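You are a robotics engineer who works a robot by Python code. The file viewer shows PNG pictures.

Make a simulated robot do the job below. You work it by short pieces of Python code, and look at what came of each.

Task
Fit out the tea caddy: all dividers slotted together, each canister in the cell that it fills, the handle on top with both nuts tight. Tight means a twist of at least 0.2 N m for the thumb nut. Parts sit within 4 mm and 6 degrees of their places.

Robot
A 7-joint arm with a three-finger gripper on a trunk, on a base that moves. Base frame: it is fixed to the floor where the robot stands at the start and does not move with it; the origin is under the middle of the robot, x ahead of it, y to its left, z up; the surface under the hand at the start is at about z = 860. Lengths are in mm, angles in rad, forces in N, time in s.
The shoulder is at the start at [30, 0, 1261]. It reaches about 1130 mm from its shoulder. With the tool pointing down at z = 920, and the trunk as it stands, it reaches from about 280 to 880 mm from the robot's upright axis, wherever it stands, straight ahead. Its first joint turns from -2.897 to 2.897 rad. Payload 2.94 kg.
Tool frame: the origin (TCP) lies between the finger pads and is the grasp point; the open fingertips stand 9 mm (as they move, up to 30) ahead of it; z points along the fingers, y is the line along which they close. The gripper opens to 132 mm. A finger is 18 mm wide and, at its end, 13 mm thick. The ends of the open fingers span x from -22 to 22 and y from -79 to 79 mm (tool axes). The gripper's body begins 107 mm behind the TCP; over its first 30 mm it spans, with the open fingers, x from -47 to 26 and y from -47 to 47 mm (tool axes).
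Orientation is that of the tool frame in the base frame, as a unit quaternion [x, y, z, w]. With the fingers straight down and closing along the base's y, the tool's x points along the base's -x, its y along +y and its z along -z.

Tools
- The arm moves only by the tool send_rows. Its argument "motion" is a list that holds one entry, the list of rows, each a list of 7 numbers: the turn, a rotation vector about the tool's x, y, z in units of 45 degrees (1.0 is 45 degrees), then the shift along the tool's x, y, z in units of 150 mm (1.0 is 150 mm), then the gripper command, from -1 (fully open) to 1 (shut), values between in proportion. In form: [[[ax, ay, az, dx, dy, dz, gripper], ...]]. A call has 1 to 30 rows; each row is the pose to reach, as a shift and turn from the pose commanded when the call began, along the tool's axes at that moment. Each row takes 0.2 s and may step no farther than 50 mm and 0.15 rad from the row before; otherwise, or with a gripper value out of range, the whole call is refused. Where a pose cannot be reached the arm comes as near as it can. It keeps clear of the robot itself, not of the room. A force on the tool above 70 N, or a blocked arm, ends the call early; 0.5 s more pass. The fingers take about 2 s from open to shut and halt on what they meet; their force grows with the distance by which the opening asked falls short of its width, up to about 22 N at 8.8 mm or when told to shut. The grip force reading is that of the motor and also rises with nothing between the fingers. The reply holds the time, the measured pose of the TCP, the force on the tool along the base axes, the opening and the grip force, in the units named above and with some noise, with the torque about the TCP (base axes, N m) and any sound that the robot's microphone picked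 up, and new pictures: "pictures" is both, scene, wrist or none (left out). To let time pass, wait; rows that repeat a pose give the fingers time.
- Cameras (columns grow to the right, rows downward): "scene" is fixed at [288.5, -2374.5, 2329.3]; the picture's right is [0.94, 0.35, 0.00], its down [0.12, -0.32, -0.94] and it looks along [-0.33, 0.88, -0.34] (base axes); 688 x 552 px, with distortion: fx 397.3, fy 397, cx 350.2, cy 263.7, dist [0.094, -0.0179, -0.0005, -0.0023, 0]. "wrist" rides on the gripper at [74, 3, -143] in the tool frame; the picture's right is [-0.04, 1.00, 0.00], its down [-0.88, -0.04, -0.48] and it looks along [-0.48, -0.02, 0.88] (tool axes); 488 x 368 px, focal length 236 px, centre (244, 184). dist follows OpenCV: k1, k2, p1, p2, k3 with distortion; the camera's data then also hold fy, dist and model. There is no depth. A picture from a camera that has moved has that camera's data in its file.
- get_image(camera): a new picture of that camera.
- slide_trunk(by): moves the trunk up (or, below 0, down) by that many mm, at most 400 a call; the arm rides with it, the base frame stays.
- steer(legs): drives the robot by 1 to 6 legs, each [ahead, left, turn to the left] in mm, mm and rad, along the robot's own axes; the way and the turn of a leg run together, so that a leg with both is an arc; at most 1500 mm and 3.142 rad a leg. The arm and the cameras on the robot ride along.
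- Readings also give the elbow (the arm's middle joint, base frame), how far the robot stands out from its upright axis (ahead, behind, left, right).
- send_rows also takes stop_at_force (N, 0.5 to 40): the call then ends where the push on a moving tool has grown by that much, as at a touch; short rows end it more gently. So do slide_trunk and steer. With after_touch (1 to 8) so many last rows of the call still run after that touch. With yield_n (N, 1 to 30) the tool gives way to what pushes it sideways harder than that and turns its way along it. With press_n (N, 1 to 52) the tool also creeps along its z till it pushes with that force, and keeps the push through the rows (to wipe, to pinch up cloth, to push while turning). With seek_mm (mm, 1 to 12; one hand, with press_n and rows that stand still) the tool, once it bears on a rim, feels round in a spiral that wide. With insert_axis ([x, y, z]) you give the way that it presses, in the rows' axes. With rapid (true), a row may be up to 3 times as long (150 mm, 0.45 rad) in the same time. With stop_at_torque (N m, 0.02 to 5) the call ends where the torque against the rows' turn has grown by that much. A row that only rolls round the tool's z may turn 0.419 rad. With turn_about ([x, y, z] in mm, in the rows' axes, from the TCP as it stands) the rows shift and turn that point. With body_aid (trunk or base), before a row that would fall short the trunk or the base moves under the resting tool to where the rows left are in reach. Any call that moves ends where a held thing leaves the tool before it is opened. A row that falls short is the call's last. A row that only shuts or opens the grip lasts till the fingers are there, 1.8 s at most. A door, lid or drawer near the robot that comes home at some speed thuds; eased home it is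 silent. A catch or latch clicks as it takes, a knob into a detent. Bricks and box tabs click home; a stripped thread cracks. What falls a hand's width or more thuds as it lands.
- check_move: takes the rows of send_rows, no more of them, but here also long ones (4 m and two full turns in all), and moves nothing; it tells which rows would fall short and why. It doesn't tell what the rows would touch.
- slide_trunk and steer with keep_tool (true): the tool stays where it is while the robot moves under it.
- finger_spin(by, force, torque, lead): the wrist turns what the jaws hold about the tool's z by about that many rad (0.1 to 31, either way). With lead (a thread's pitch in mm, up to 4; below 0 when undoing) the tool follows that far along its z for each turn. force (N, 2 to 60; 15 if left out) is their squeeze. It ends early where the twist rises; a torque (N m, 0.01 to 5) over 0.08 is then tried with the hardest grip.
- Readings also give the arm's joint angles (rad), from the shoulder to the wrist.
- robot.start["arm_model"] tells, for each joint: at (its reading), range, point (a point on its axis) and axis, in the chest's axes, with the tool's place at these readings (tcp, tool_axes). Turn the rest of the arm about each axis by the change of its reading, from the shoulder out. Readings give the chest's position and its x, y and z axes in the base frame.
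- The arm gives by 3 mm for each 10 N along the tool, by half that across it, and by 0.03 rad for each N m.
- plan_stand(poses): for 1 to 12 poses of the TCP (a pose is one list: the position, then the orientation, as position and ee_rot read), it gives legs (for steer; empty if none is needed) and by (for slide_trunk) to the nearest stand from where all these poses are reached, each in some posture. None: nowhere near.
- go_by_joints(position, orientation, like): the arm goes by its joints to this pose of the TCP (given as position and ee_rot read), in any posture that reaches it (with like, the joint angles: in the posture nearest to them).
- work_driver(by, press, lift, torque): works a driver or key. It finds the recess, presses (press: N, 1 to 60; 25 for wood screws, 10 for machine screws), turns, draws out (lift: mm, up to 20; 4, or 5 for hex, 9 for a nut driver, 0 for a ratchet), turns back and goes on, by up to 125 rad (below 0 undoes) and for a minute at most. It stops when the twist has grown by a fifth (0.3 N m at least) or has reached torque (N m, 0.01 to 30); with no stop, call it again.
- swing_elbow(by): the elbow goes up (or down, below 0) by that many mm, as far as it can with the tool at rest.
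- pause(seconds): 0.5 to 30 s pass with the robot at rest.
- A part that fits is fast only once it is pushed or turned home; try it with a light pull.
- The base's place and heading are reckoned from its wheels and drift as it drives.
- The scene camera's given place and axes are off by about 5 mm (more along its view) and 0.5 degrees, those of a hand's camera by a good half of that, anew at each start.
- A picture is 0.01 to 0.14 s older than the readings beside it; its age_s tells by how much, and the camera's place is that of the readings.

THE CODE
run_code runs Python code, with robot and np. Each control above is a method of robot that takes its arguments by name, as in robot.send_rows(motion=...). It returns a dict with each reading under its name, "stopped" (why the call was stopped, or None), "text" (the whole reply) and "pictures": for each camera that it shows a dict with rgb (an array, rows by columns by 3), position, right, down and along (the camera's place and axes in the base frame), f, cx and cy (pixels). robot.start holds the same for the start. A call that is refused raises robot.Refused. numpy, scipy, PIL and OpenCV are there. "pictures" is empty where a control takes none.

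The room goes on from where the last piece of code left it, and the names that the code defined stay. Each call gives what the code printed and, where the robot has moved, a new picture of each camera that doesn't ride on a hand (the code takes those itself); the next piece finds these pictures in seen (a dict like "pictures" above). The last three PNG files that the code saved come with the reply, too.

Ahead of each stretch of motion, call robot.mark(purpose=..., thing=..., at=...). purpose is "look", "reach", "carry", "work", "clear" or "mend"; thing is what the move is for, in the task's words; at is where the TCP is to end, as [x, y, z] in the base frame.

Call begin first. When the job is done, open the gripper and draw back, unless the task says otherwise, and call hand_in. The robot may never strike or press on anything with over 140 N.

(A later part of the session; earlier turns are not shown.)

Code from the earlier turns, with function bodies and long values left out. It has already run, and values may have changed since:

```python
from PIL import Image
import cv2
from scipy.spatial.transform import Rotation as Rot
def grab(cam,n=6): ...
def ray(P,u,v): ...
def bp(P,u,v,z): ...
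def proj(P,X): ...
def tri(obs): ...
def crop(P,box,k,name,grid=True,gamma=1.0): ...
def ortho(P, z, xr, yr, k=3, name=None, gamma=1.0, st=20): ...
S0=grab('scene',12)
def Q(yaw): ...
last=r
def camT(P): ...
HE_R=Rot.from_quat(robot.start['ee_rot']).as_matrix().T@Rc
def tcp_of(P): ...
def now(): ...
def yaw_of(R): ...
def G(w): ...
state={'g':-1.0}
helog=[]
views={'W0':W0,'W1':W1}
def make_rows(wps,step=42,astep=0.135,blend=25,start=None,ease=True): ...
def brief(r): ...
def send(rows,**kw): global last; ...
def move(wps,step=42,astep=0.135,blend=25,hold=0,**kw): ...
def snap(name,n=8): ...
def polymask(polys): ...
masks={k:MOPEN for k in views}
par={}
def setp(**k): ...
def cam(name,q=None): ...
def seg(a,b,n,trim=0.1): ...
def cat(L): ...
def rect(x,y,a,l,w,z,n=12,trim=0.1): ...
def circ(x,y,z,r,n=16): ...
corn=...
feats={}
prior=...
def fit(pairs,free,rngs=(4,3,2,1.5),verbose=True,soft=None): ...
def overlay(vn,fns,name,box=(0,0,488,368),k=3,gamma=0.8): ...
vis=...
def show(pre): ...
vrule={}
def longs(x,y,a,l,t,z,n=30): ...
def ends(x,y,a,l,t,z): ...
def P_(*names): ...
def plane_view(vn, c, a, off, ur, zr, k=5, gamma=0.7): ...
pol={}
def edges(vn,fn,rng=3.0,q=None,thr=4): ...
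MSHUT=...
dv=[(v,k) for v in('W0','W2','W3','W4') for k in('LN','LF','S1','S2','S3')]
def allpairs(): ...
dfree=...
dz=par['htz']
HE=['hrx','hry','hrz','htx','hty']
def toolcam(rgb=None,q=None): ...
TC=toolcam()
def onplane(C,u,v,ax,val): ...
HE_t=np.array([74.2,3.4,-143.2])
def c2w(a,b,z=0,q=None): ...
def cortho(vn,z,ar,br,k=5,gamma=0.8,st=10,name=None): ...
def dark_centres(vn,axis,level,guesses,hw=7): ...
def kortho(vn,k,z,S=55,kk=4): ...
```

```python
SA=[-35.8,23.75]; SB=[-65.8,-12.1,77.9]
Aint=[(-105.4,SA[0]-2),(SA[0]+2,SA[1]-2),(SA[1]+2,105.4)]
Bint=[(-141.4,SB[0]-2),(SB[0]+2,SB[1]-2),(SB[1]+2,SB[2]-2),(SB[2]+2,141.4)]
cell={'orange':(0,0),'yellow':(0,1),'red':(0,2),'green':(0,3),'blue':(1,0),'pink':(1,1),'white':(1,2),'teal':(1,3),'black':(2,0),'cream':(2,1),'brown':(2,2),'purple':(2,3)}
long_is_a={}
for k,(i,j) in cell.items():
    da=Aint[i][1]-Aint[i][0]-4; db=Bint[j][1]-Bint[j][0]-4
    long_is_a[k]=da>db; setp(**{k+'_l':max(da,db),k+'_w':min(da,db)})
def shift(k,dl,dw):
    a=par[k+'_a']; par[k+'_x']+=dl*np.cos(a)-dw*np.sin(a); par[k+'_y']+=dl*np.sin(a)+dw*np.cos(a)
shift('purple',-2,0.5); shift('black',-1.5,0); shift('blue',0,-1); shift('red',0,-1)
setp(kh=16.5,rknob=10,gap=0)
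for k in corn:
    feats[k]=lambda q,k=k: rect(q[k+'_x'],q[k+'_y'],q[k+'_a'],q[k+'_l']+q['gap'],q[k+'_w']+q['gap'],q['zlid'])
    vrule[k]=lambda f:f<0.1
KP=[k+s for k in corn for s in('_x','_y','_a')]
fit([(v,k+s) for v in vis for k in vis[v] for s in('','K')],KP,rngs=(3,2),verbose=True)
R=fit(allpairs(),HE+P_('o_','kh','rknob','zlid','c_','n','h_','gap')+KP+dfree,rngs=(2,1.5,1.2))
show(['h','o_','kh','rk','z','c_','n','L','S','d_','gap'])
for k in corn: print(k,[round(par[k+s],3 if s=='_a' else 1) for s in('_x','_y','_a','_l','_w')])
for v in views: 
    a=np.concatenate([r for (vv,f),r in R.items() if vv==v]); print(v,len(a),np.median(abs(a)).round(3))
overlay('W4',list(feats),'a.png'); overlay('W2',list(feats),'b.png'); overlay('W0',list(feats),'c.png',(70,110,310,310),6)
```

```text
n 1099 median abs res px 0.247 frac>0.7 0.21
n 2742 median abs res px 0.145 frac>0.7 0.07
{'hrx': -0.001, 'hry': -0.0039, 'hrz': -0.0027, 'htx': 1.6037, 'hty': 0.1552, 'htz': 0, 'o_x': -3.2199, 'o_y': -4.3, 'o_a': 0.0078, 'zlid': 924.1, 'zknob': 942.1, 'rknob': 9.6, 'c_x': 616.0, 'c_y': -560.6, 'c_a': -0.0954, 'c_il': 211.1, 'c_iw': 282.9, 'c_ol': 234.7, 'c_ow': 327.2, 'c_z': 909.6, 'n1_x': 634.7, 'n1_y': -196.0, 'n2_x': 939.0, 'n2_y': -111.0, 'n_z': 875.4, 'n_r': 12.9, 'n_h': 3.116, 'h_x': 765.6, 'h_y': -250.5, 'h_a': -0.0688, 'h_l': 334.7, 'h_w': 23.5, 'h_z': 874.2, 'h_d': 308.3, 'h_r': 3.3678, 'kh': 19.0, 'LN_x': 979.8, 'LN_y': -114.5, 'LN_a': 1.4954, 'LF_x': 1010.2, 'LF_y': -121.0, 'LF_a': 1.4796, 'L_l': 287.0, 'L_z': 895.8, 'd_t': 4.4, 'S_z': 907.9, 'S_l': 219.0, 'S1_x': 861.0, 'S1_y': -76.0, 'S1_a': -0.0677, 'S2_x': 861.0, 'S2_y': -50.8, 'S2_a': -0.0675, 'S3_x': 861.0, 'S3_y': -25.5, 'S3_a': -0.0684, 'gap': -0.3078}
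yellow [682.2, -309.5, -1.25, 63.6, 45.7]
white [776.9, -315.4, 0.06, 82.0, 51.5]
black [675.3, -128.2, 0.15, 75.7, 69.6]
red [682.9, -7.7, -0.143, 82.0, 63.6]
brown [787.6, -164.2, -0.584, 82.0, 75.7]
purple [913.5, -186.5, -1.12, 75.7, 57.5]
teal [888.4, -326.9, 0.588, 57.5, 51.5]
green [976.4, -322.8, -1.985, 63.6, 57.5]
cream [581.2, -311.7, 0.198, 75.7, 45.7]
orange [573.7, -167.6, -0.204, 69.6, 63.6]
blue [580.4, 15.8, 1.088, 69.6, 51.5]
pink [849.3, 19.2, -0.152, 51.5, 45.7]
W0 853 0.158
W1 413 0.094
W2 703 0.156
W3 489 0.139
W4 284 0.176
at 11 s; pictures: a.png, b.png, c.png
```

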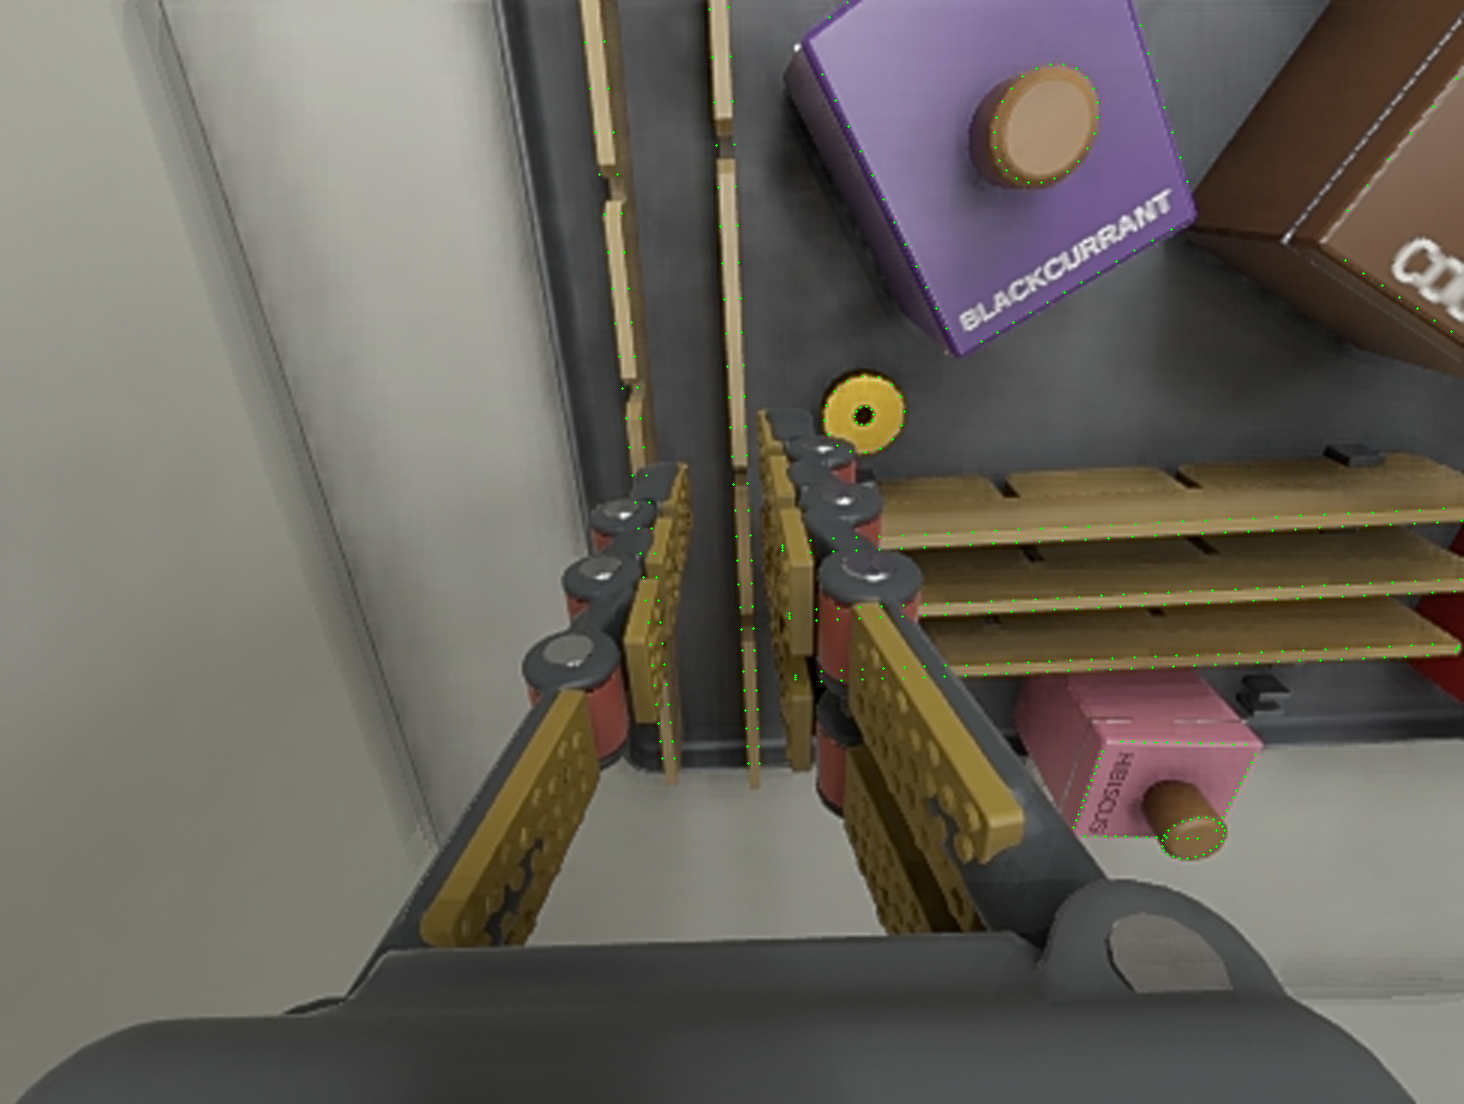

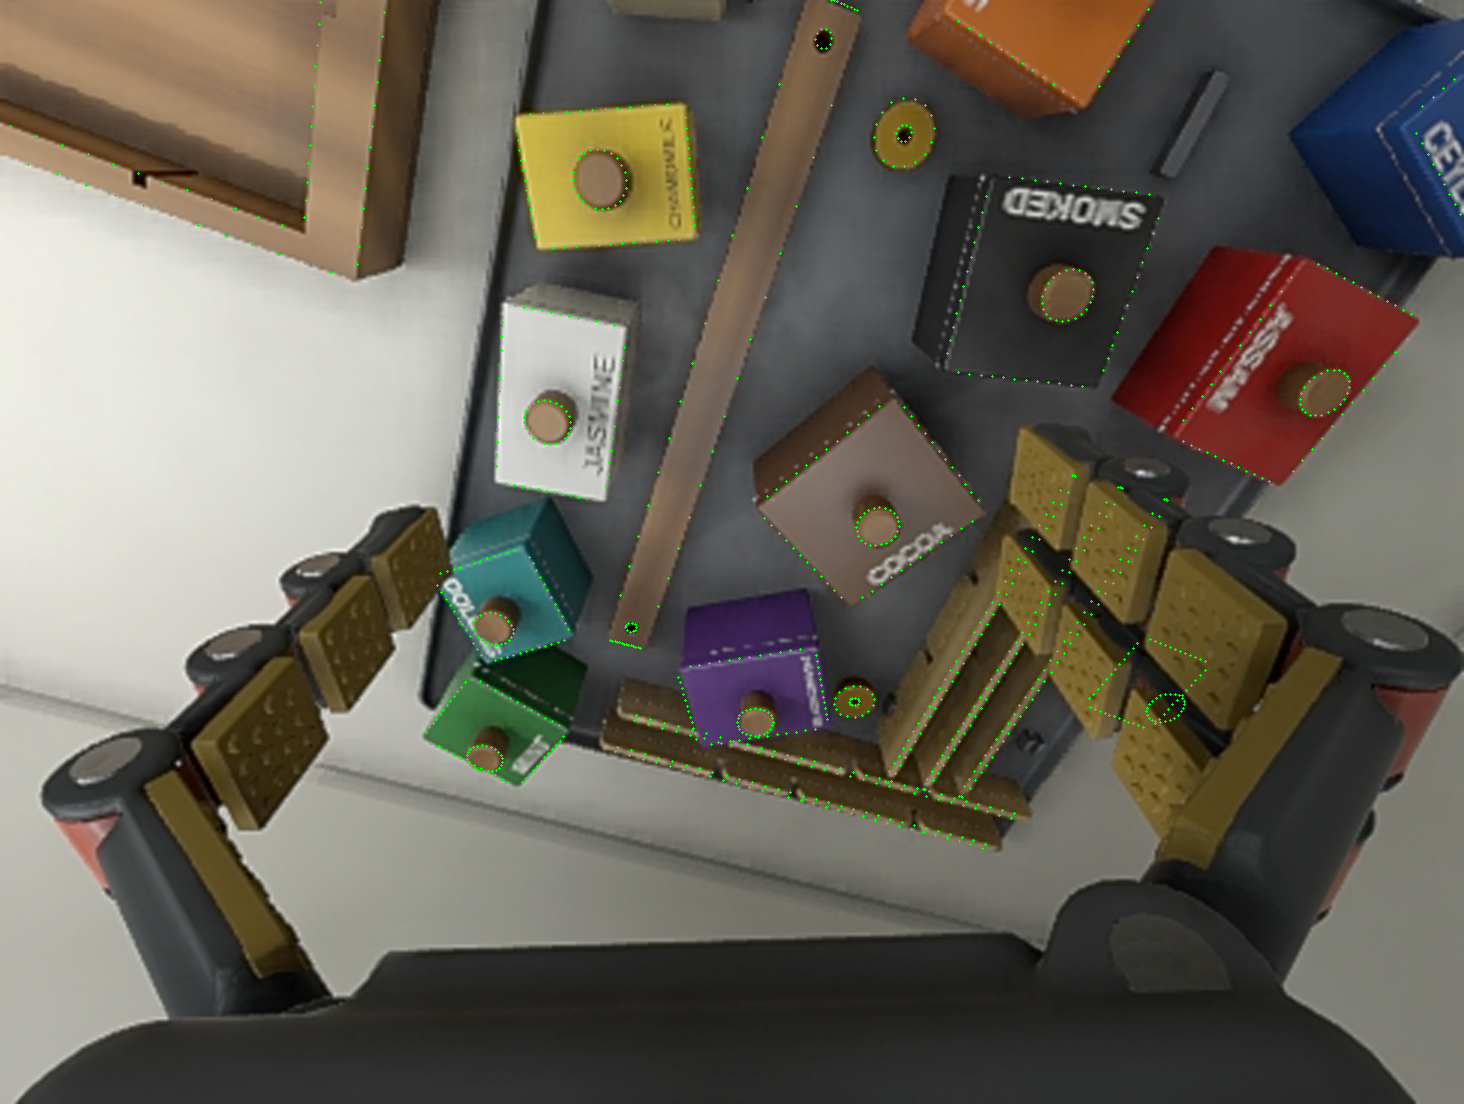

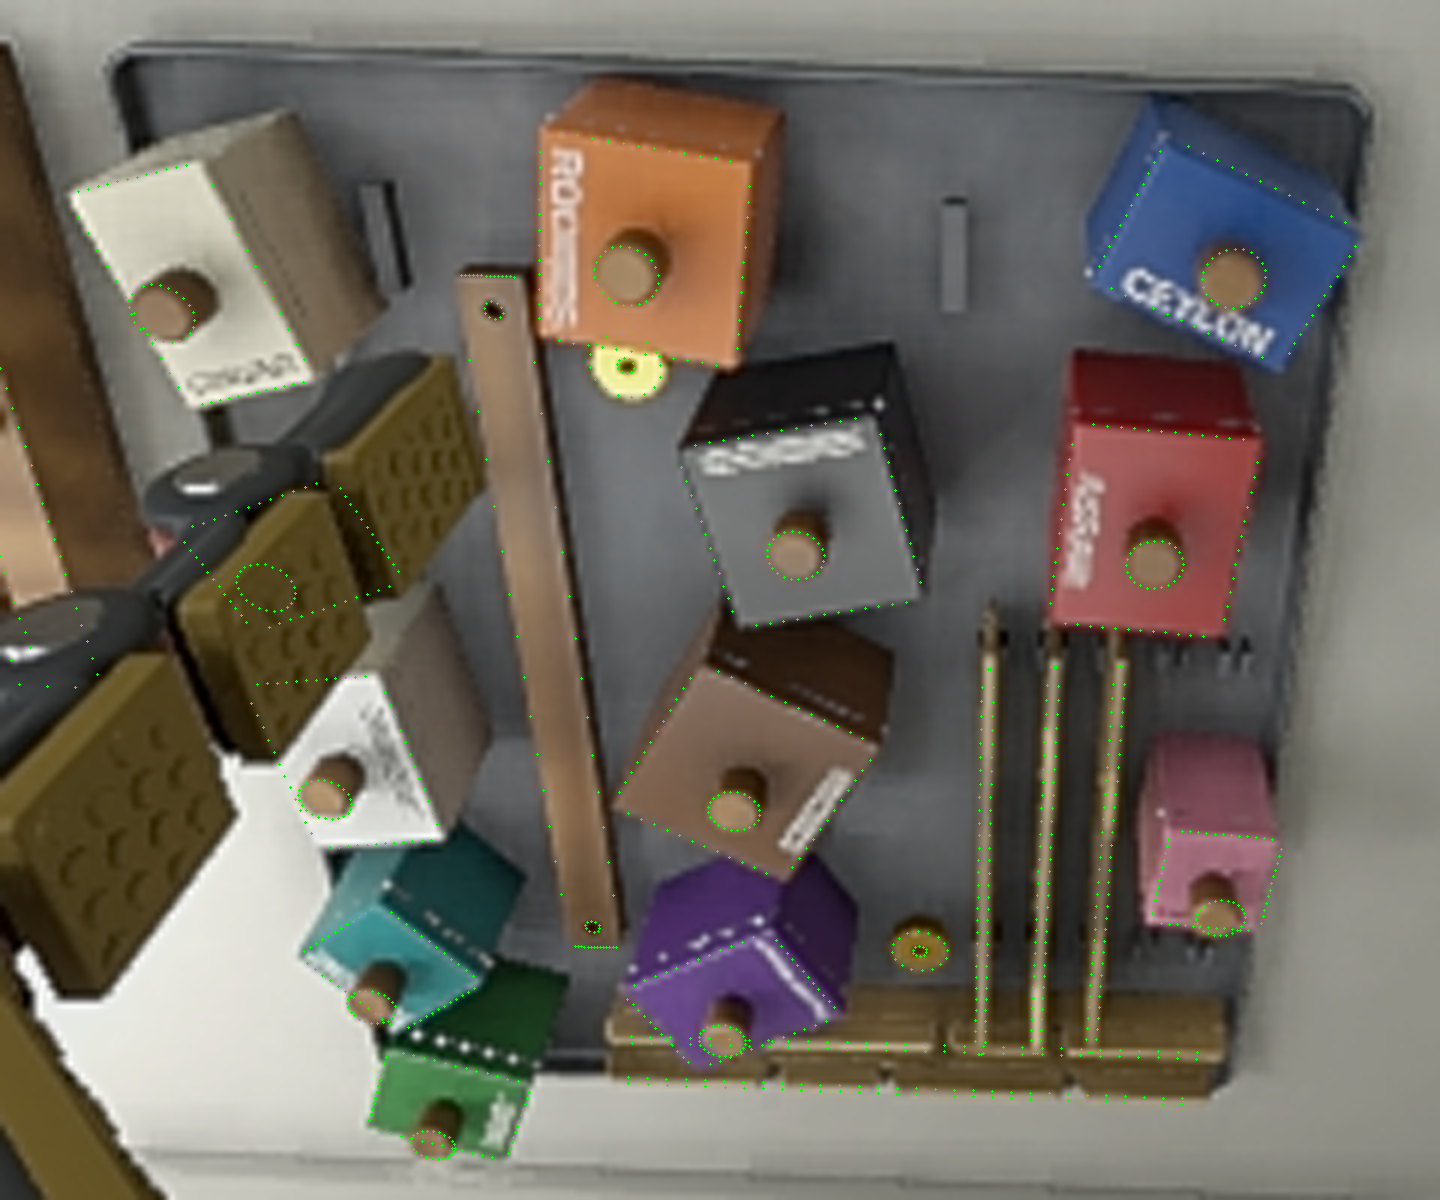

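```python
setp(LN_y=-114.3,LF_y=-119.8,LF_x=1010.3)
robot.mark(purpose='reach',thing='long divider',at=[979,-114.3,907])
r=move([([979,-114.5,935],1.4954),([979,-114.5,907],1.4954)],step=15,blend=10)
W5=snap('W5'); masks['W5']=MSHUT; overlay('W5',list(feats),'a.png')
```

```text
t 12.6 tcp [ 977.6 -114.8  905.8] yaw 1.4957 z-axis [-0.0005 -0.0061] F [0.7, 0.1, 0.3] T [0.01, -0.02, -0.01] w 18.0 gf 0.2 stopped None
    ["joints allow a turn about the tool's z of: [4.363, -1.571]"]
at 13 s; pictures: scene, a.png
```

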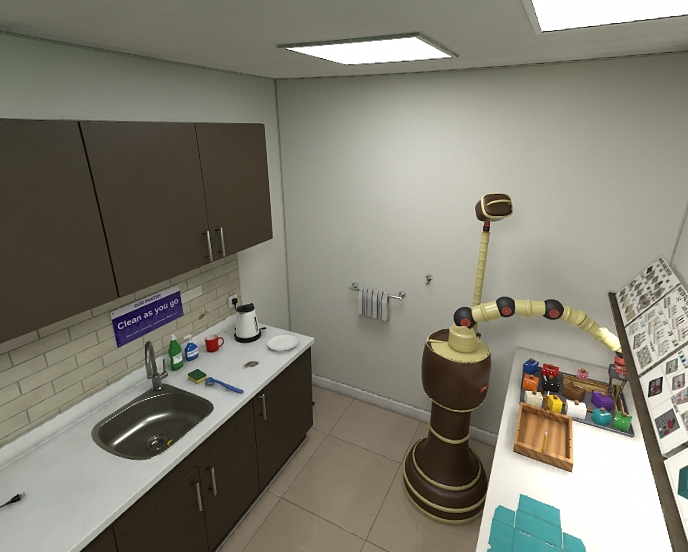

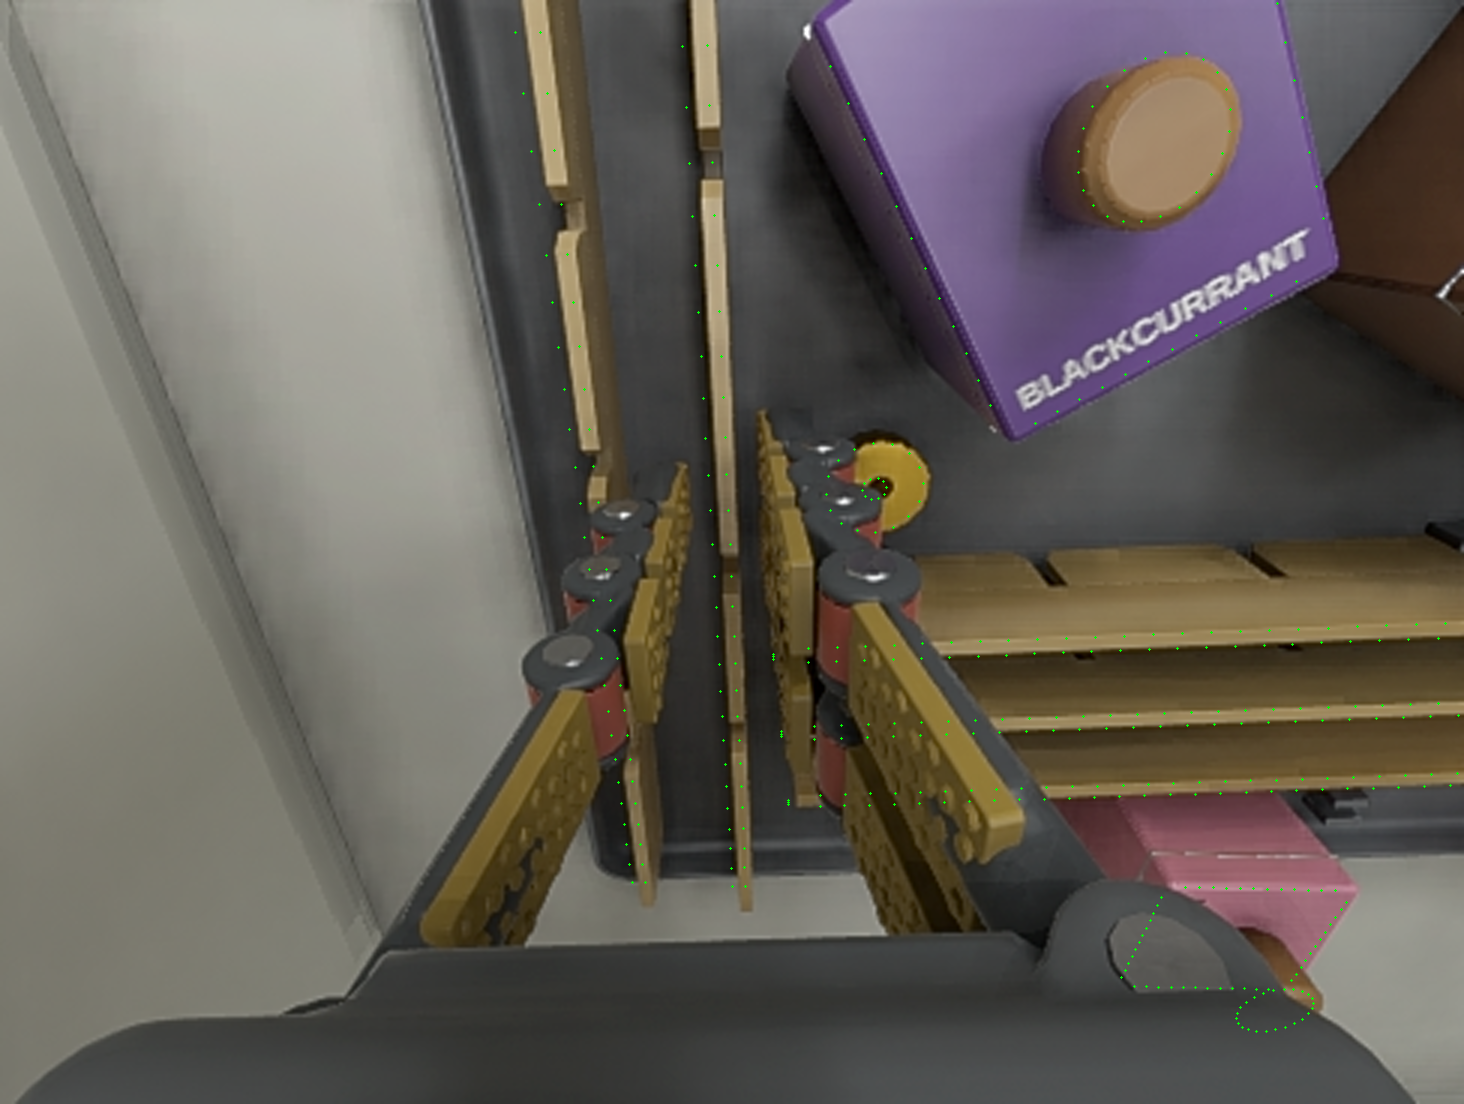

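```python
for i in range(3):
    p=robot.get_image(camera='wrist')['pictures']['wrist']; print(p['position'],p['right'],p['along'],p['age_s'])
print(W5['position'],W5['right'],W5['along']); print(last['position'],last['ee_rot'],last['joint angles'],last['chest position'],last['chest axes'],last['robot x, y, heading'])
_cam=cam
def cam(name,q=None):
    q=q or par; C=_cam(name,q)
    if name+'_px' in q:
        d=np.array([q[name+'_p'+a] for a in 'xyz']); Rr=Rot.from_rotvec([q[name+'_r'+a+'_a'] for a in 'xyz']).as_matrix()
        C['position']=C['position']+d
        for k in('right','down','along'): C[k]=Rr@C[k]
    return C
def addpose(v,sp=1.0,sr=0.002):
    ks=[v+'_p'+a for a in 'xyz']+[v+'_r'+a+'_a' for a in 'xyz']
    for i,k in enumerate(ks):
        par.setdefault(k,0.); prior[k]=(0,sp if i<3 else sr)
    return ks
vis['W5']=['purple']
dv+=[('W5',k) for k in('LN','LF','S1','S2','S3')]
k5=addpose('W5',3,0.01)
fit([('W5',f) for f in('LN','LF','S1','S2','S3','purple','purpleK','n2')],k5,rngs=(5,4,3,2,1.5)); show(['W5'])
overlay('W5',list(feats),'a.png')
```

```text
[ 968.7 -187.7 1049.5] [-9.931e-01  1.173e-01 -1.000e-04] [ 0.055   0.4662 -0.883 ] 0.047
[ 968.7 -187.7 1049.5] [-9.931e-01  1.173e-01 -1.000e-04] [ 0.055   0.4662 -0.883 ] 0.047
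[ 968.7 -187.7 1049.5] [-9.931e-01  1.173e-01 -1.000e-04] [ 0.055   0.4662 -0.883 ] 0.047
[ 968.7 -187.7 1049.5] [-9.931e-01  1.173e-01 -1.000e-04] [ 0.055   0.4662 -0.883 ]
[978.7, -116.7, 906.6] [-0.68, 0.733, -0.003, -0.002] [-0.67, 1.122, 0.202, 0.824, -0.009, 0.986, -1.36] [164.0, -202.9, 1259.2] [[0.858, -0.5136, -0.0059], [0.5136, 0.858, -0.0051], [0.0077, 0.0014, 1.0]] [152.6, -205.1, -0.536]
n 210 median abs res px 0.177 frac>0.7 0.03
{'W5_px': 1.74, 'W5_py': -0.3893, 'W5_pz': 0.8862, 'W5_rx_a': -0.0004, 'W5_ry_a': 0.0001, 'W5_rz_a': -0.0011}
at 13 s; pictures: a.png
```

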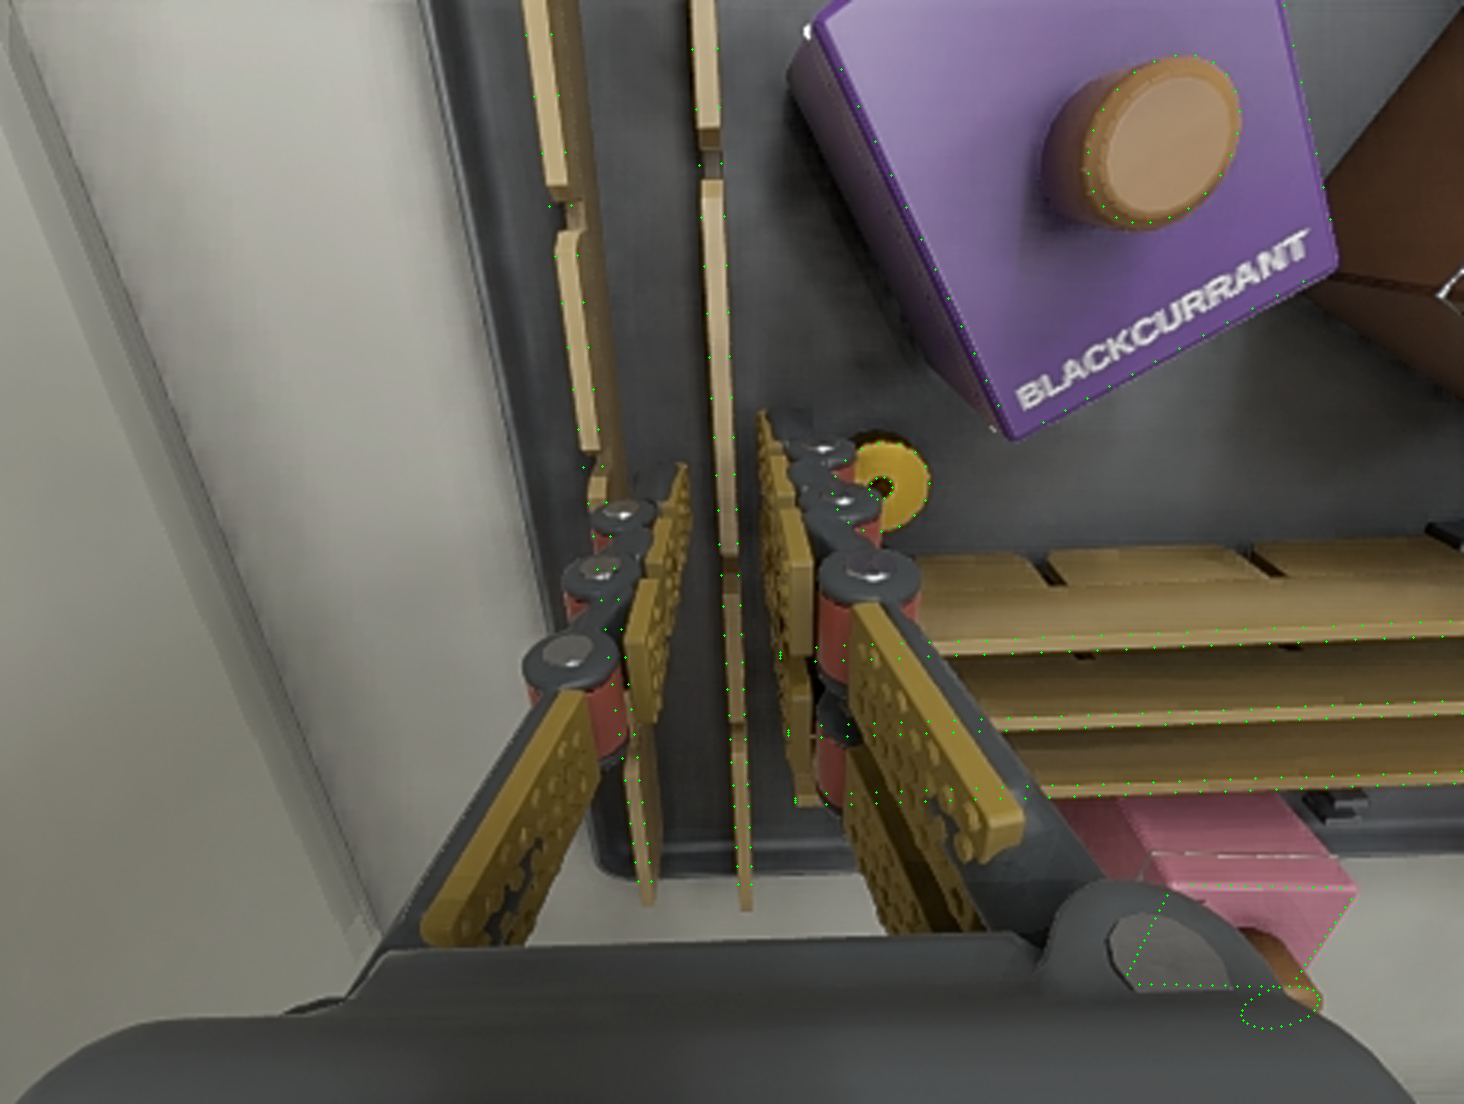

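```python
def vtcp(vn):
    C=cam(vn); TC=toolcam(); Rc=np.stack([C['right'],C['down'],C['along']],1); Rl=np.stack([TC['right'],TC['down'],TC['along']],1)
    Rt=Rot.from_matrix(Rc@Rl.T); return C['position']-Rt.apply(TC['position']),Rt
p,R=vtcp('W5'); print(p,yaw_of(R))
cmd=[p.copy(),Rot.from_rotvec([-0.001,0,0])*R]
log=[]
def brief(r):
    p,R=now(); zz=R.as_matrix()[:,2]
    pm=(p+np.array(r['position']))/2; e=(R*cmd[1].inv()).as_rotvec()
    log.append((cmd[0].copy(),cmd[1],p,np.array(r['position']),R,r['joint angles']))
    print('t',r['clock'],'tcp',pm.round(1),'-cmd',(pm-cmd[0]).round(1),'yaw %.4f'%yaw_of(R),'zax',zz[:2].round(4),'rot-cmd',e.round(4),'F',r['ft_force'],'T',r['ft_torque'],'w',r['gripper_width'],'gf',r['grasp_force'],'stopped',r['stopped'])
    ex=[l for l in r['text'].split('\n') if not l.split(':')[0] in ('clock','position','ee_rot','ft_force','ft_torque','gripper_width','grasp_force','joint angles','elbow','trunk travel left (down, up)','robot x, y, heading','stands out','chest position','chest axes',"joints allow a turn about the tool's z of")]
    if ex: print('   ',ex)
def resync(r=None):
    r=r or last; p,R=now(); cmd[0]=(p+np.array(r['position']))/2; cmd[1]=R
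def send(rows,**kw):
    global last
    r=robot.send_rows(motion=[rows],**kw); last=r; state['g']=rows[-1][6]
    z=np.array(rows[-1]); cmd[0]=cmd[0]+cmd[1].apply(z[3:6]*150); cmd[1]=cmd[1]*Rot.from_rotvec(z[:3]*np.pi/4)
    brief(r)
    if r['stopped'] or any(k in kw for k in('press_n','yield_n','seek_mm')): resync(r)
    return r
def move(wps,step=42,astep=0.135,blend=25,hold=0,**kw):
    rows=make_rows(wps,step,astep,blend,start=(cmd[0],cmd[1]))
    rows+= [rows[-1]]*hold
    assert len(rows)<=30,len(rows)
    return send(rows,**kw)
def grip(g): return send([[0,0,0,0,0,0,float(g)]])
def snap(name,mask=None):
    views[name]=robot.get_image(camera='wrist')['pictures']['wrist']
    if mask is not None: masks[name]=mask
    addpose(name,1.0,0.001); return views[name]
r=grip(1)
snap('W6',MSHUT); overlay('W6',[],'a.png')
```

```text
[ 979.38871178 -115.29776899  906.70271978] 1.4946058840576257
t 13.7 tcp [ 977.9 -115.5  906.7] -cmd [-1.5 -0.2 -0. ] yaw 1.4957 zax [-0.002  -0.0064] rot-cmd [0.0011 0.0014 0.0011] F [0.2, 0.1, 0.9] T [0.01, 0.01, -0.01] w 3.8 gf 20.2 stopped None
    ['mean force: [-0.25, 0.21, -0.02]']
at 14 s; pictures: scene, a.png
```

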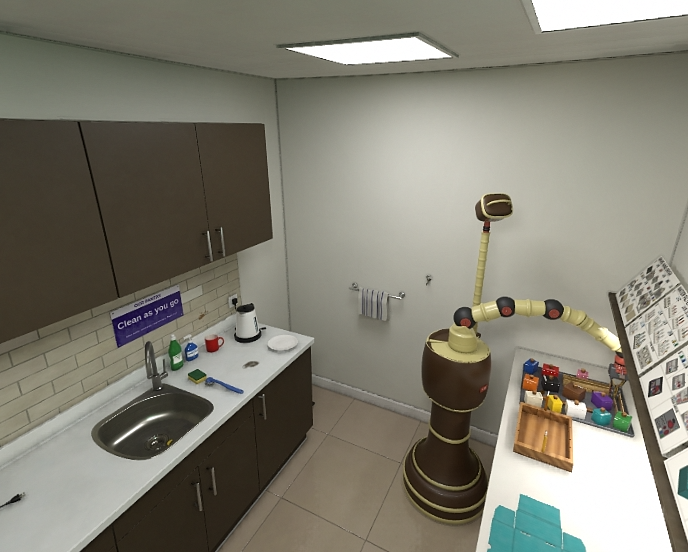

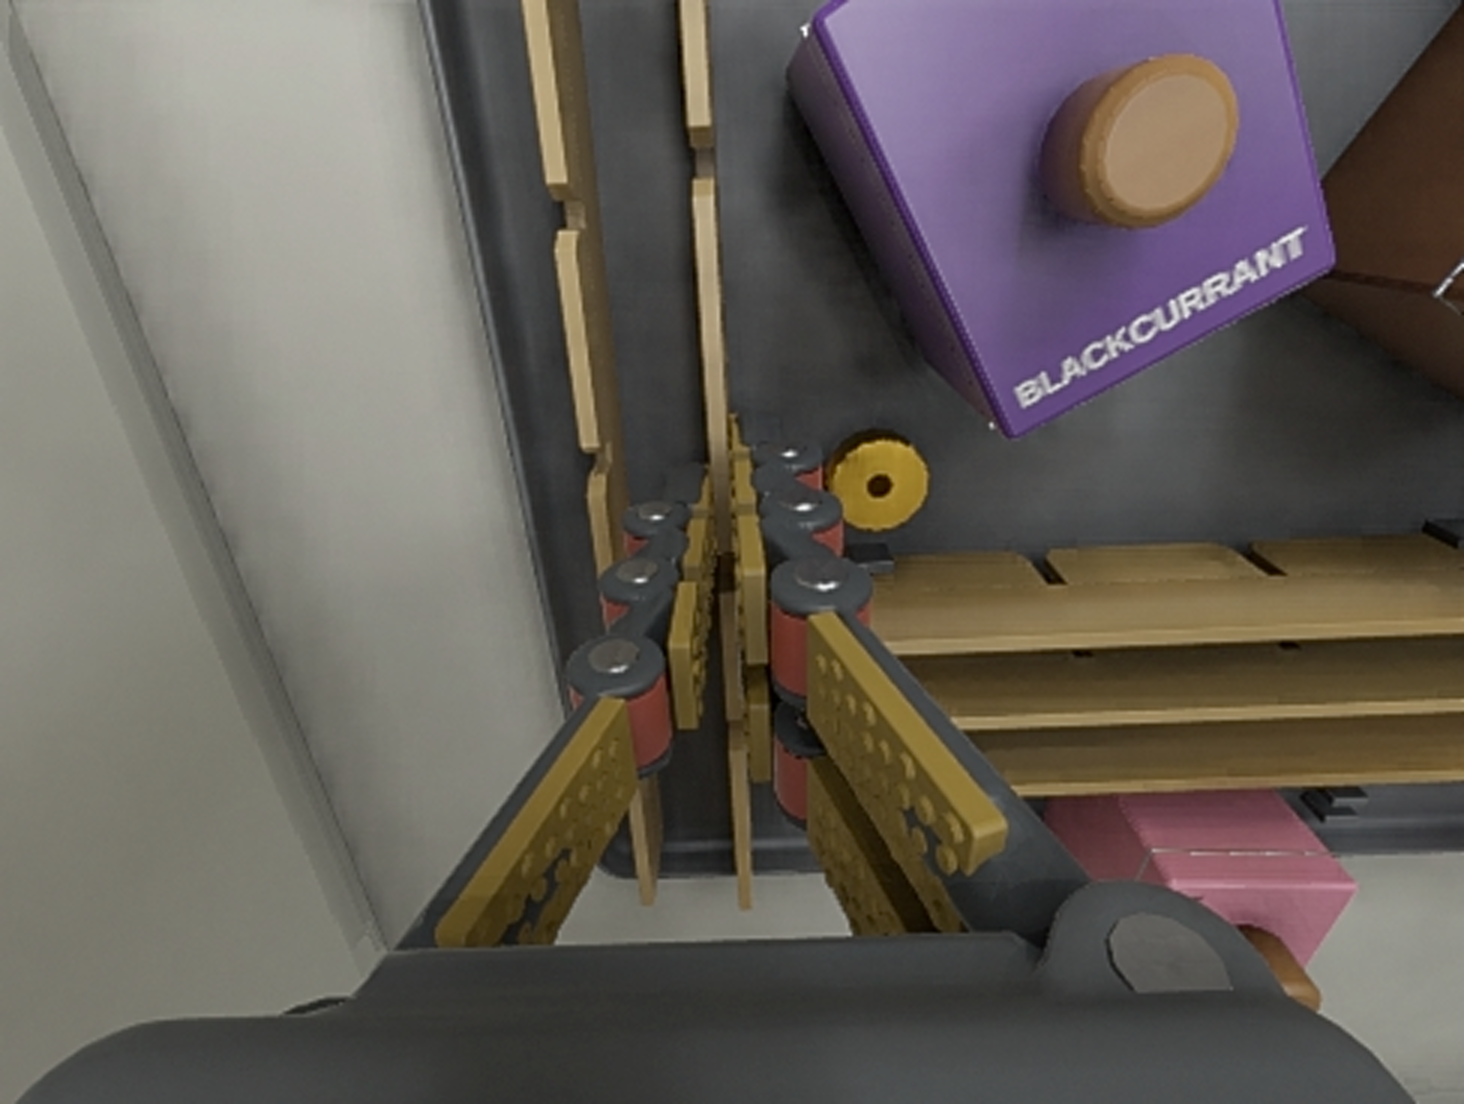

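```python
def snap(name,mask=None,n=5):
    views[name]=grab('wrist',n)
    if mask is not None: masks[name]=mask
    addpose(name,1.0,0.001); return views[name]
snap('W6',MSHUT)
ya=par['c_a']-np.pi/2
T=c2w(SA[1],0,975)
robot.mark(purpose='carry',thing='long divider',at=c2w(SA[1],0,917).round(0).tolist())
r=move([([979.4,-115.3,968],1.495),([925,-125,1002],1.42),([810,-230,1048],0.6)],step=35,astep=0.145,blend=20)
r=move([([735,-390,1092],-0.5),([648,-550,1092],-1.6),([T[0],T[1],1050],ya),(T,ya)],step=42,astep=0.145,blend=25)
print(r['joint angles'])
snap('W7',MSHUT); overlay('W7',['cin','cout'],'a.png')
```

```text
t 16.4 tcp [ 809.4 -231.7 1047.4] -cmd [-0.6 -1.7 -0.6] yaw 0.6060 zax [0.0014 0.0057] rot-cmd [ 0.0057 -0.0014  0.006 ] F [-0.3, -0.2, 0.3] T [0.0, 0.01, 0.01] w 3.8 gf 19.6 stopped None
    ['the forearm leant on something, up to 18 N']
t 21.4 tcp [ 640.  -566.2  973.5] -cmd [ 0.3 -3.4 -1.5] yaw -1.6615 zax [-0.0037  0.0016] rot-cmd [0.0016 0.0037 0.0047] F [0.4, -0.7, -0.1] T [0.0, -0.03, -0.02] w 3.8 gf 20.5 stopped None
[0.106, 0.433, 0.524, 1.571, 0.002, 0.611, 1.012]
at 21 s; pictures: scene, a.png
```

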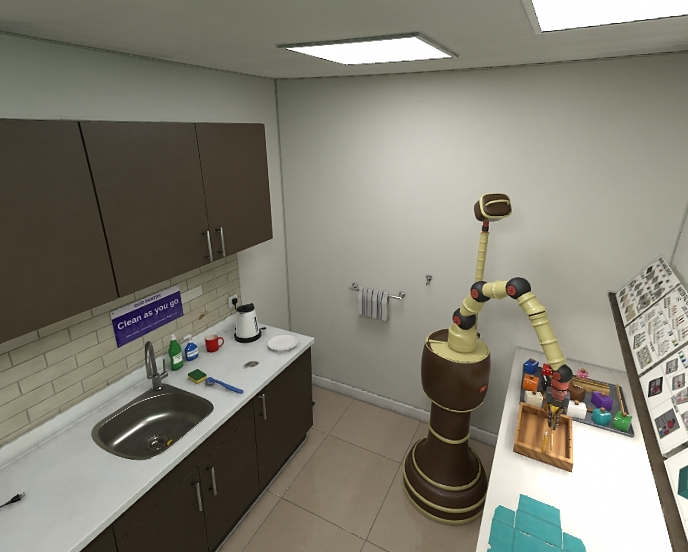

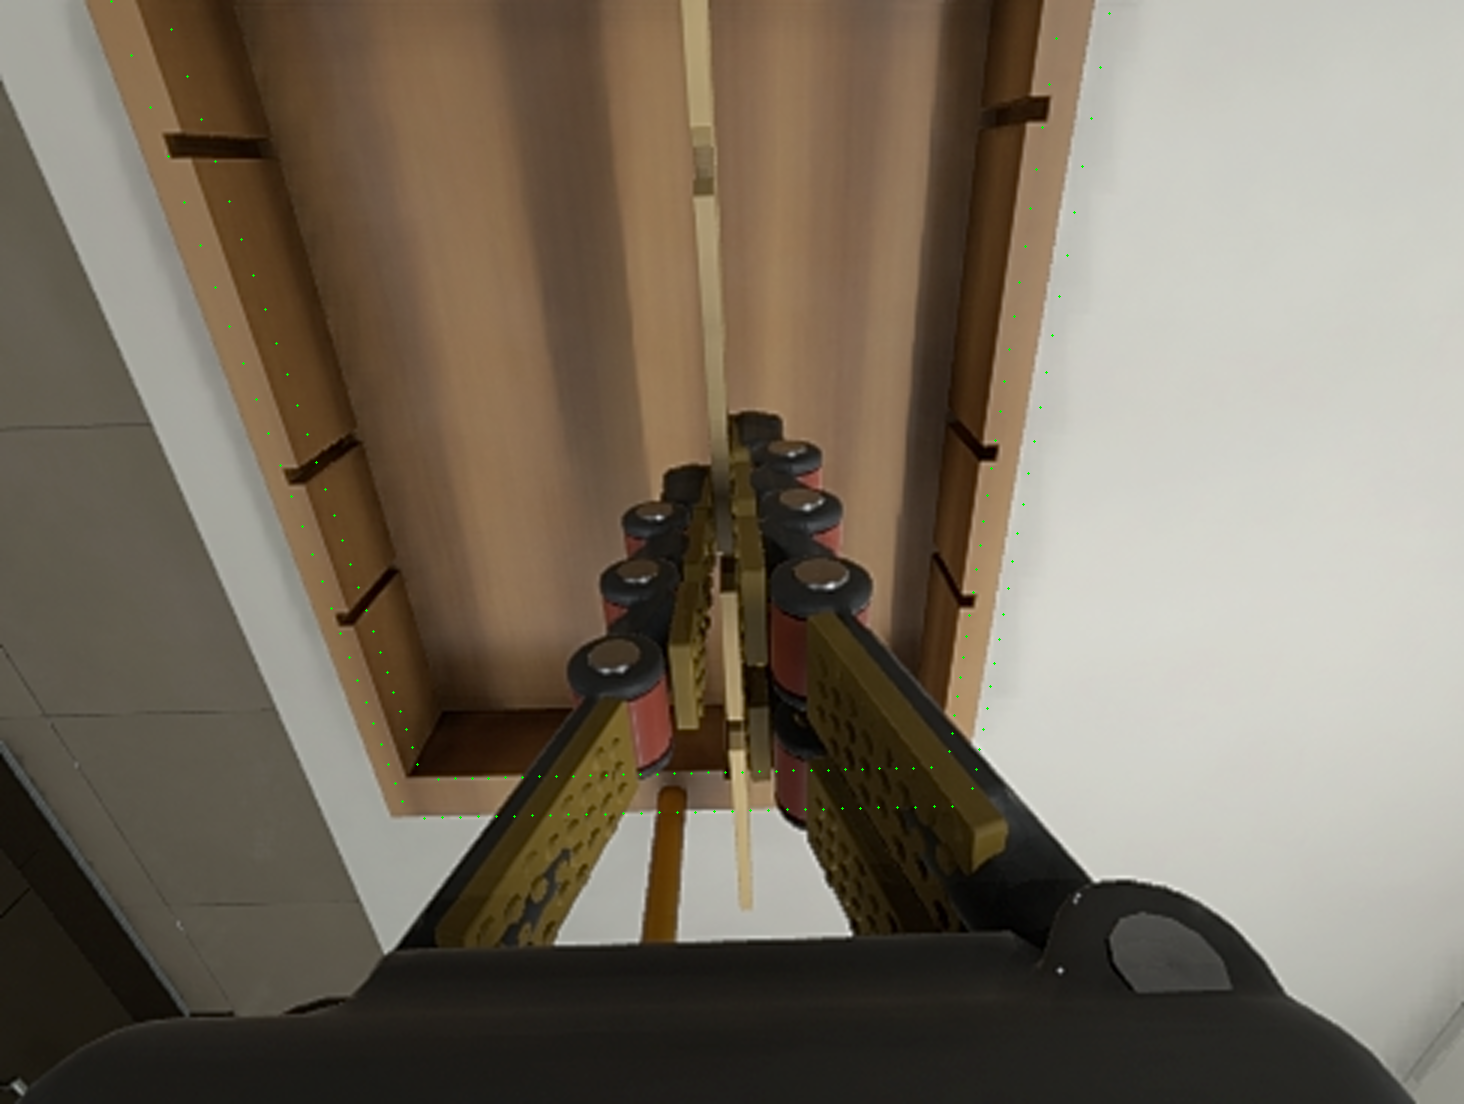

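```python
S1p=grab('scene',6)
d=np.abs(S1p['rgb'].astype(float)-S0['rgb']).mean(2)
print('shelf diff',d[260:540,640:688].mean(),np.percentile(d[260:540,640:688],99.5),' ref',d[130:300,10:200].mean(),np.percentile(d[130:300,10:200],99.5))
_cam2=cam
def cam(name,q=None):
    if name.startswith('T:'): return toolcam(views[name[2:]]['rgb'],q)
    return _cam2(name,q)
MGRIP=polymask([[(243,137),(261,137),(275,150),(282,168),(292,192),(292,205),(368,293),(405,296),(430,335),(488,368),(0,368),(50,340),(113,333),(188,230),(188,215),(199,190),(207,168),(221,154),(237,153),(237,185),(233,243),(222,258),(185,314),(285,311),(268,276),(250,260),(247,185)]])
masks['W6']=masks['W7']=MGRIP
setp(sa0=SA[0],sa1=SA[1],sb0=SB[0],sb1=SB[1],sb2=SB[2],sw=5,sd=5)
def cfr(q,L):
    # L: list of (a,b,na,nb) -> points, tangents, normals
    L=np.array(L,float); c,s=np.cos(q['c_a']),np.sin(q['c_a']); M=np.array([[c,-s],[s,c]])
    X=np.c_[L[:,:2]@M.T+[q['c_x'],q['c_y']],np.full(len(L),q['c_z'])]; N=np.c_[L[:,2:4]@M.T,np.zeros(len(L))]
    return X,np.c_[-N[:,1],N[:,0],N[:,2]],N
def slotsB(q,which=(0,1,2)):
    return cfr(q,[(sg*(q['c_il']/2+t),q['sb%d'%j]+e*q['sw']/2,0,e) for j in which for sg in(-1,1) for e in(-1,1) for t in(2,2.7,3.4)])
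def slotsA(q,which=(0,1)):
    return cfr(q,[(q['sa%d'%j]+e*q['sw']/2,sg*(q['c_iw']/2+t),e,0) for j in which for sg in(-1,1) for e in(-1,1) for t in(2,2.7,3.4)])
feats['slB']=slotsB; feats['slA']=slotsA; pol['slB']=pol['slA']=-1
pol['cin']=-1
k7=addpose('W7',3,0.001)
fit([('W7',f) for f in('cin','cout')],k7,rngs=(6,5,3,2)); fit([('W7',f) for f in('cin','cout','slB')],k7,rngs=(2,1.5)); show(['W7'])
overlay('W7',['cin','cout','slB','slA'],'a.png')
crop(views['W7'],(205,0,275,150),9,'b.png'); crop(views['W7'],(200,180,290,320),9,'c.png')
```

```text
shelf diff 0.7355654761904762 7.26833333333343  ref 0.5823116615067079 2.3333333333333335
n 103 median abs res px 0.115 frac>0.7 0.0
n 139 median abs res px 0.124 frac>0.7 0.04
{'W7_px': 4.4, 'W7_py': -5.2, 'W7_pz': -2.191, 'W7_rx_a': 0.0029, 'W7_ry_a': -0.0002, 'W7_rz_a': -0.0005}
at 21 s; pictures: a.png, b.png, c.png
```

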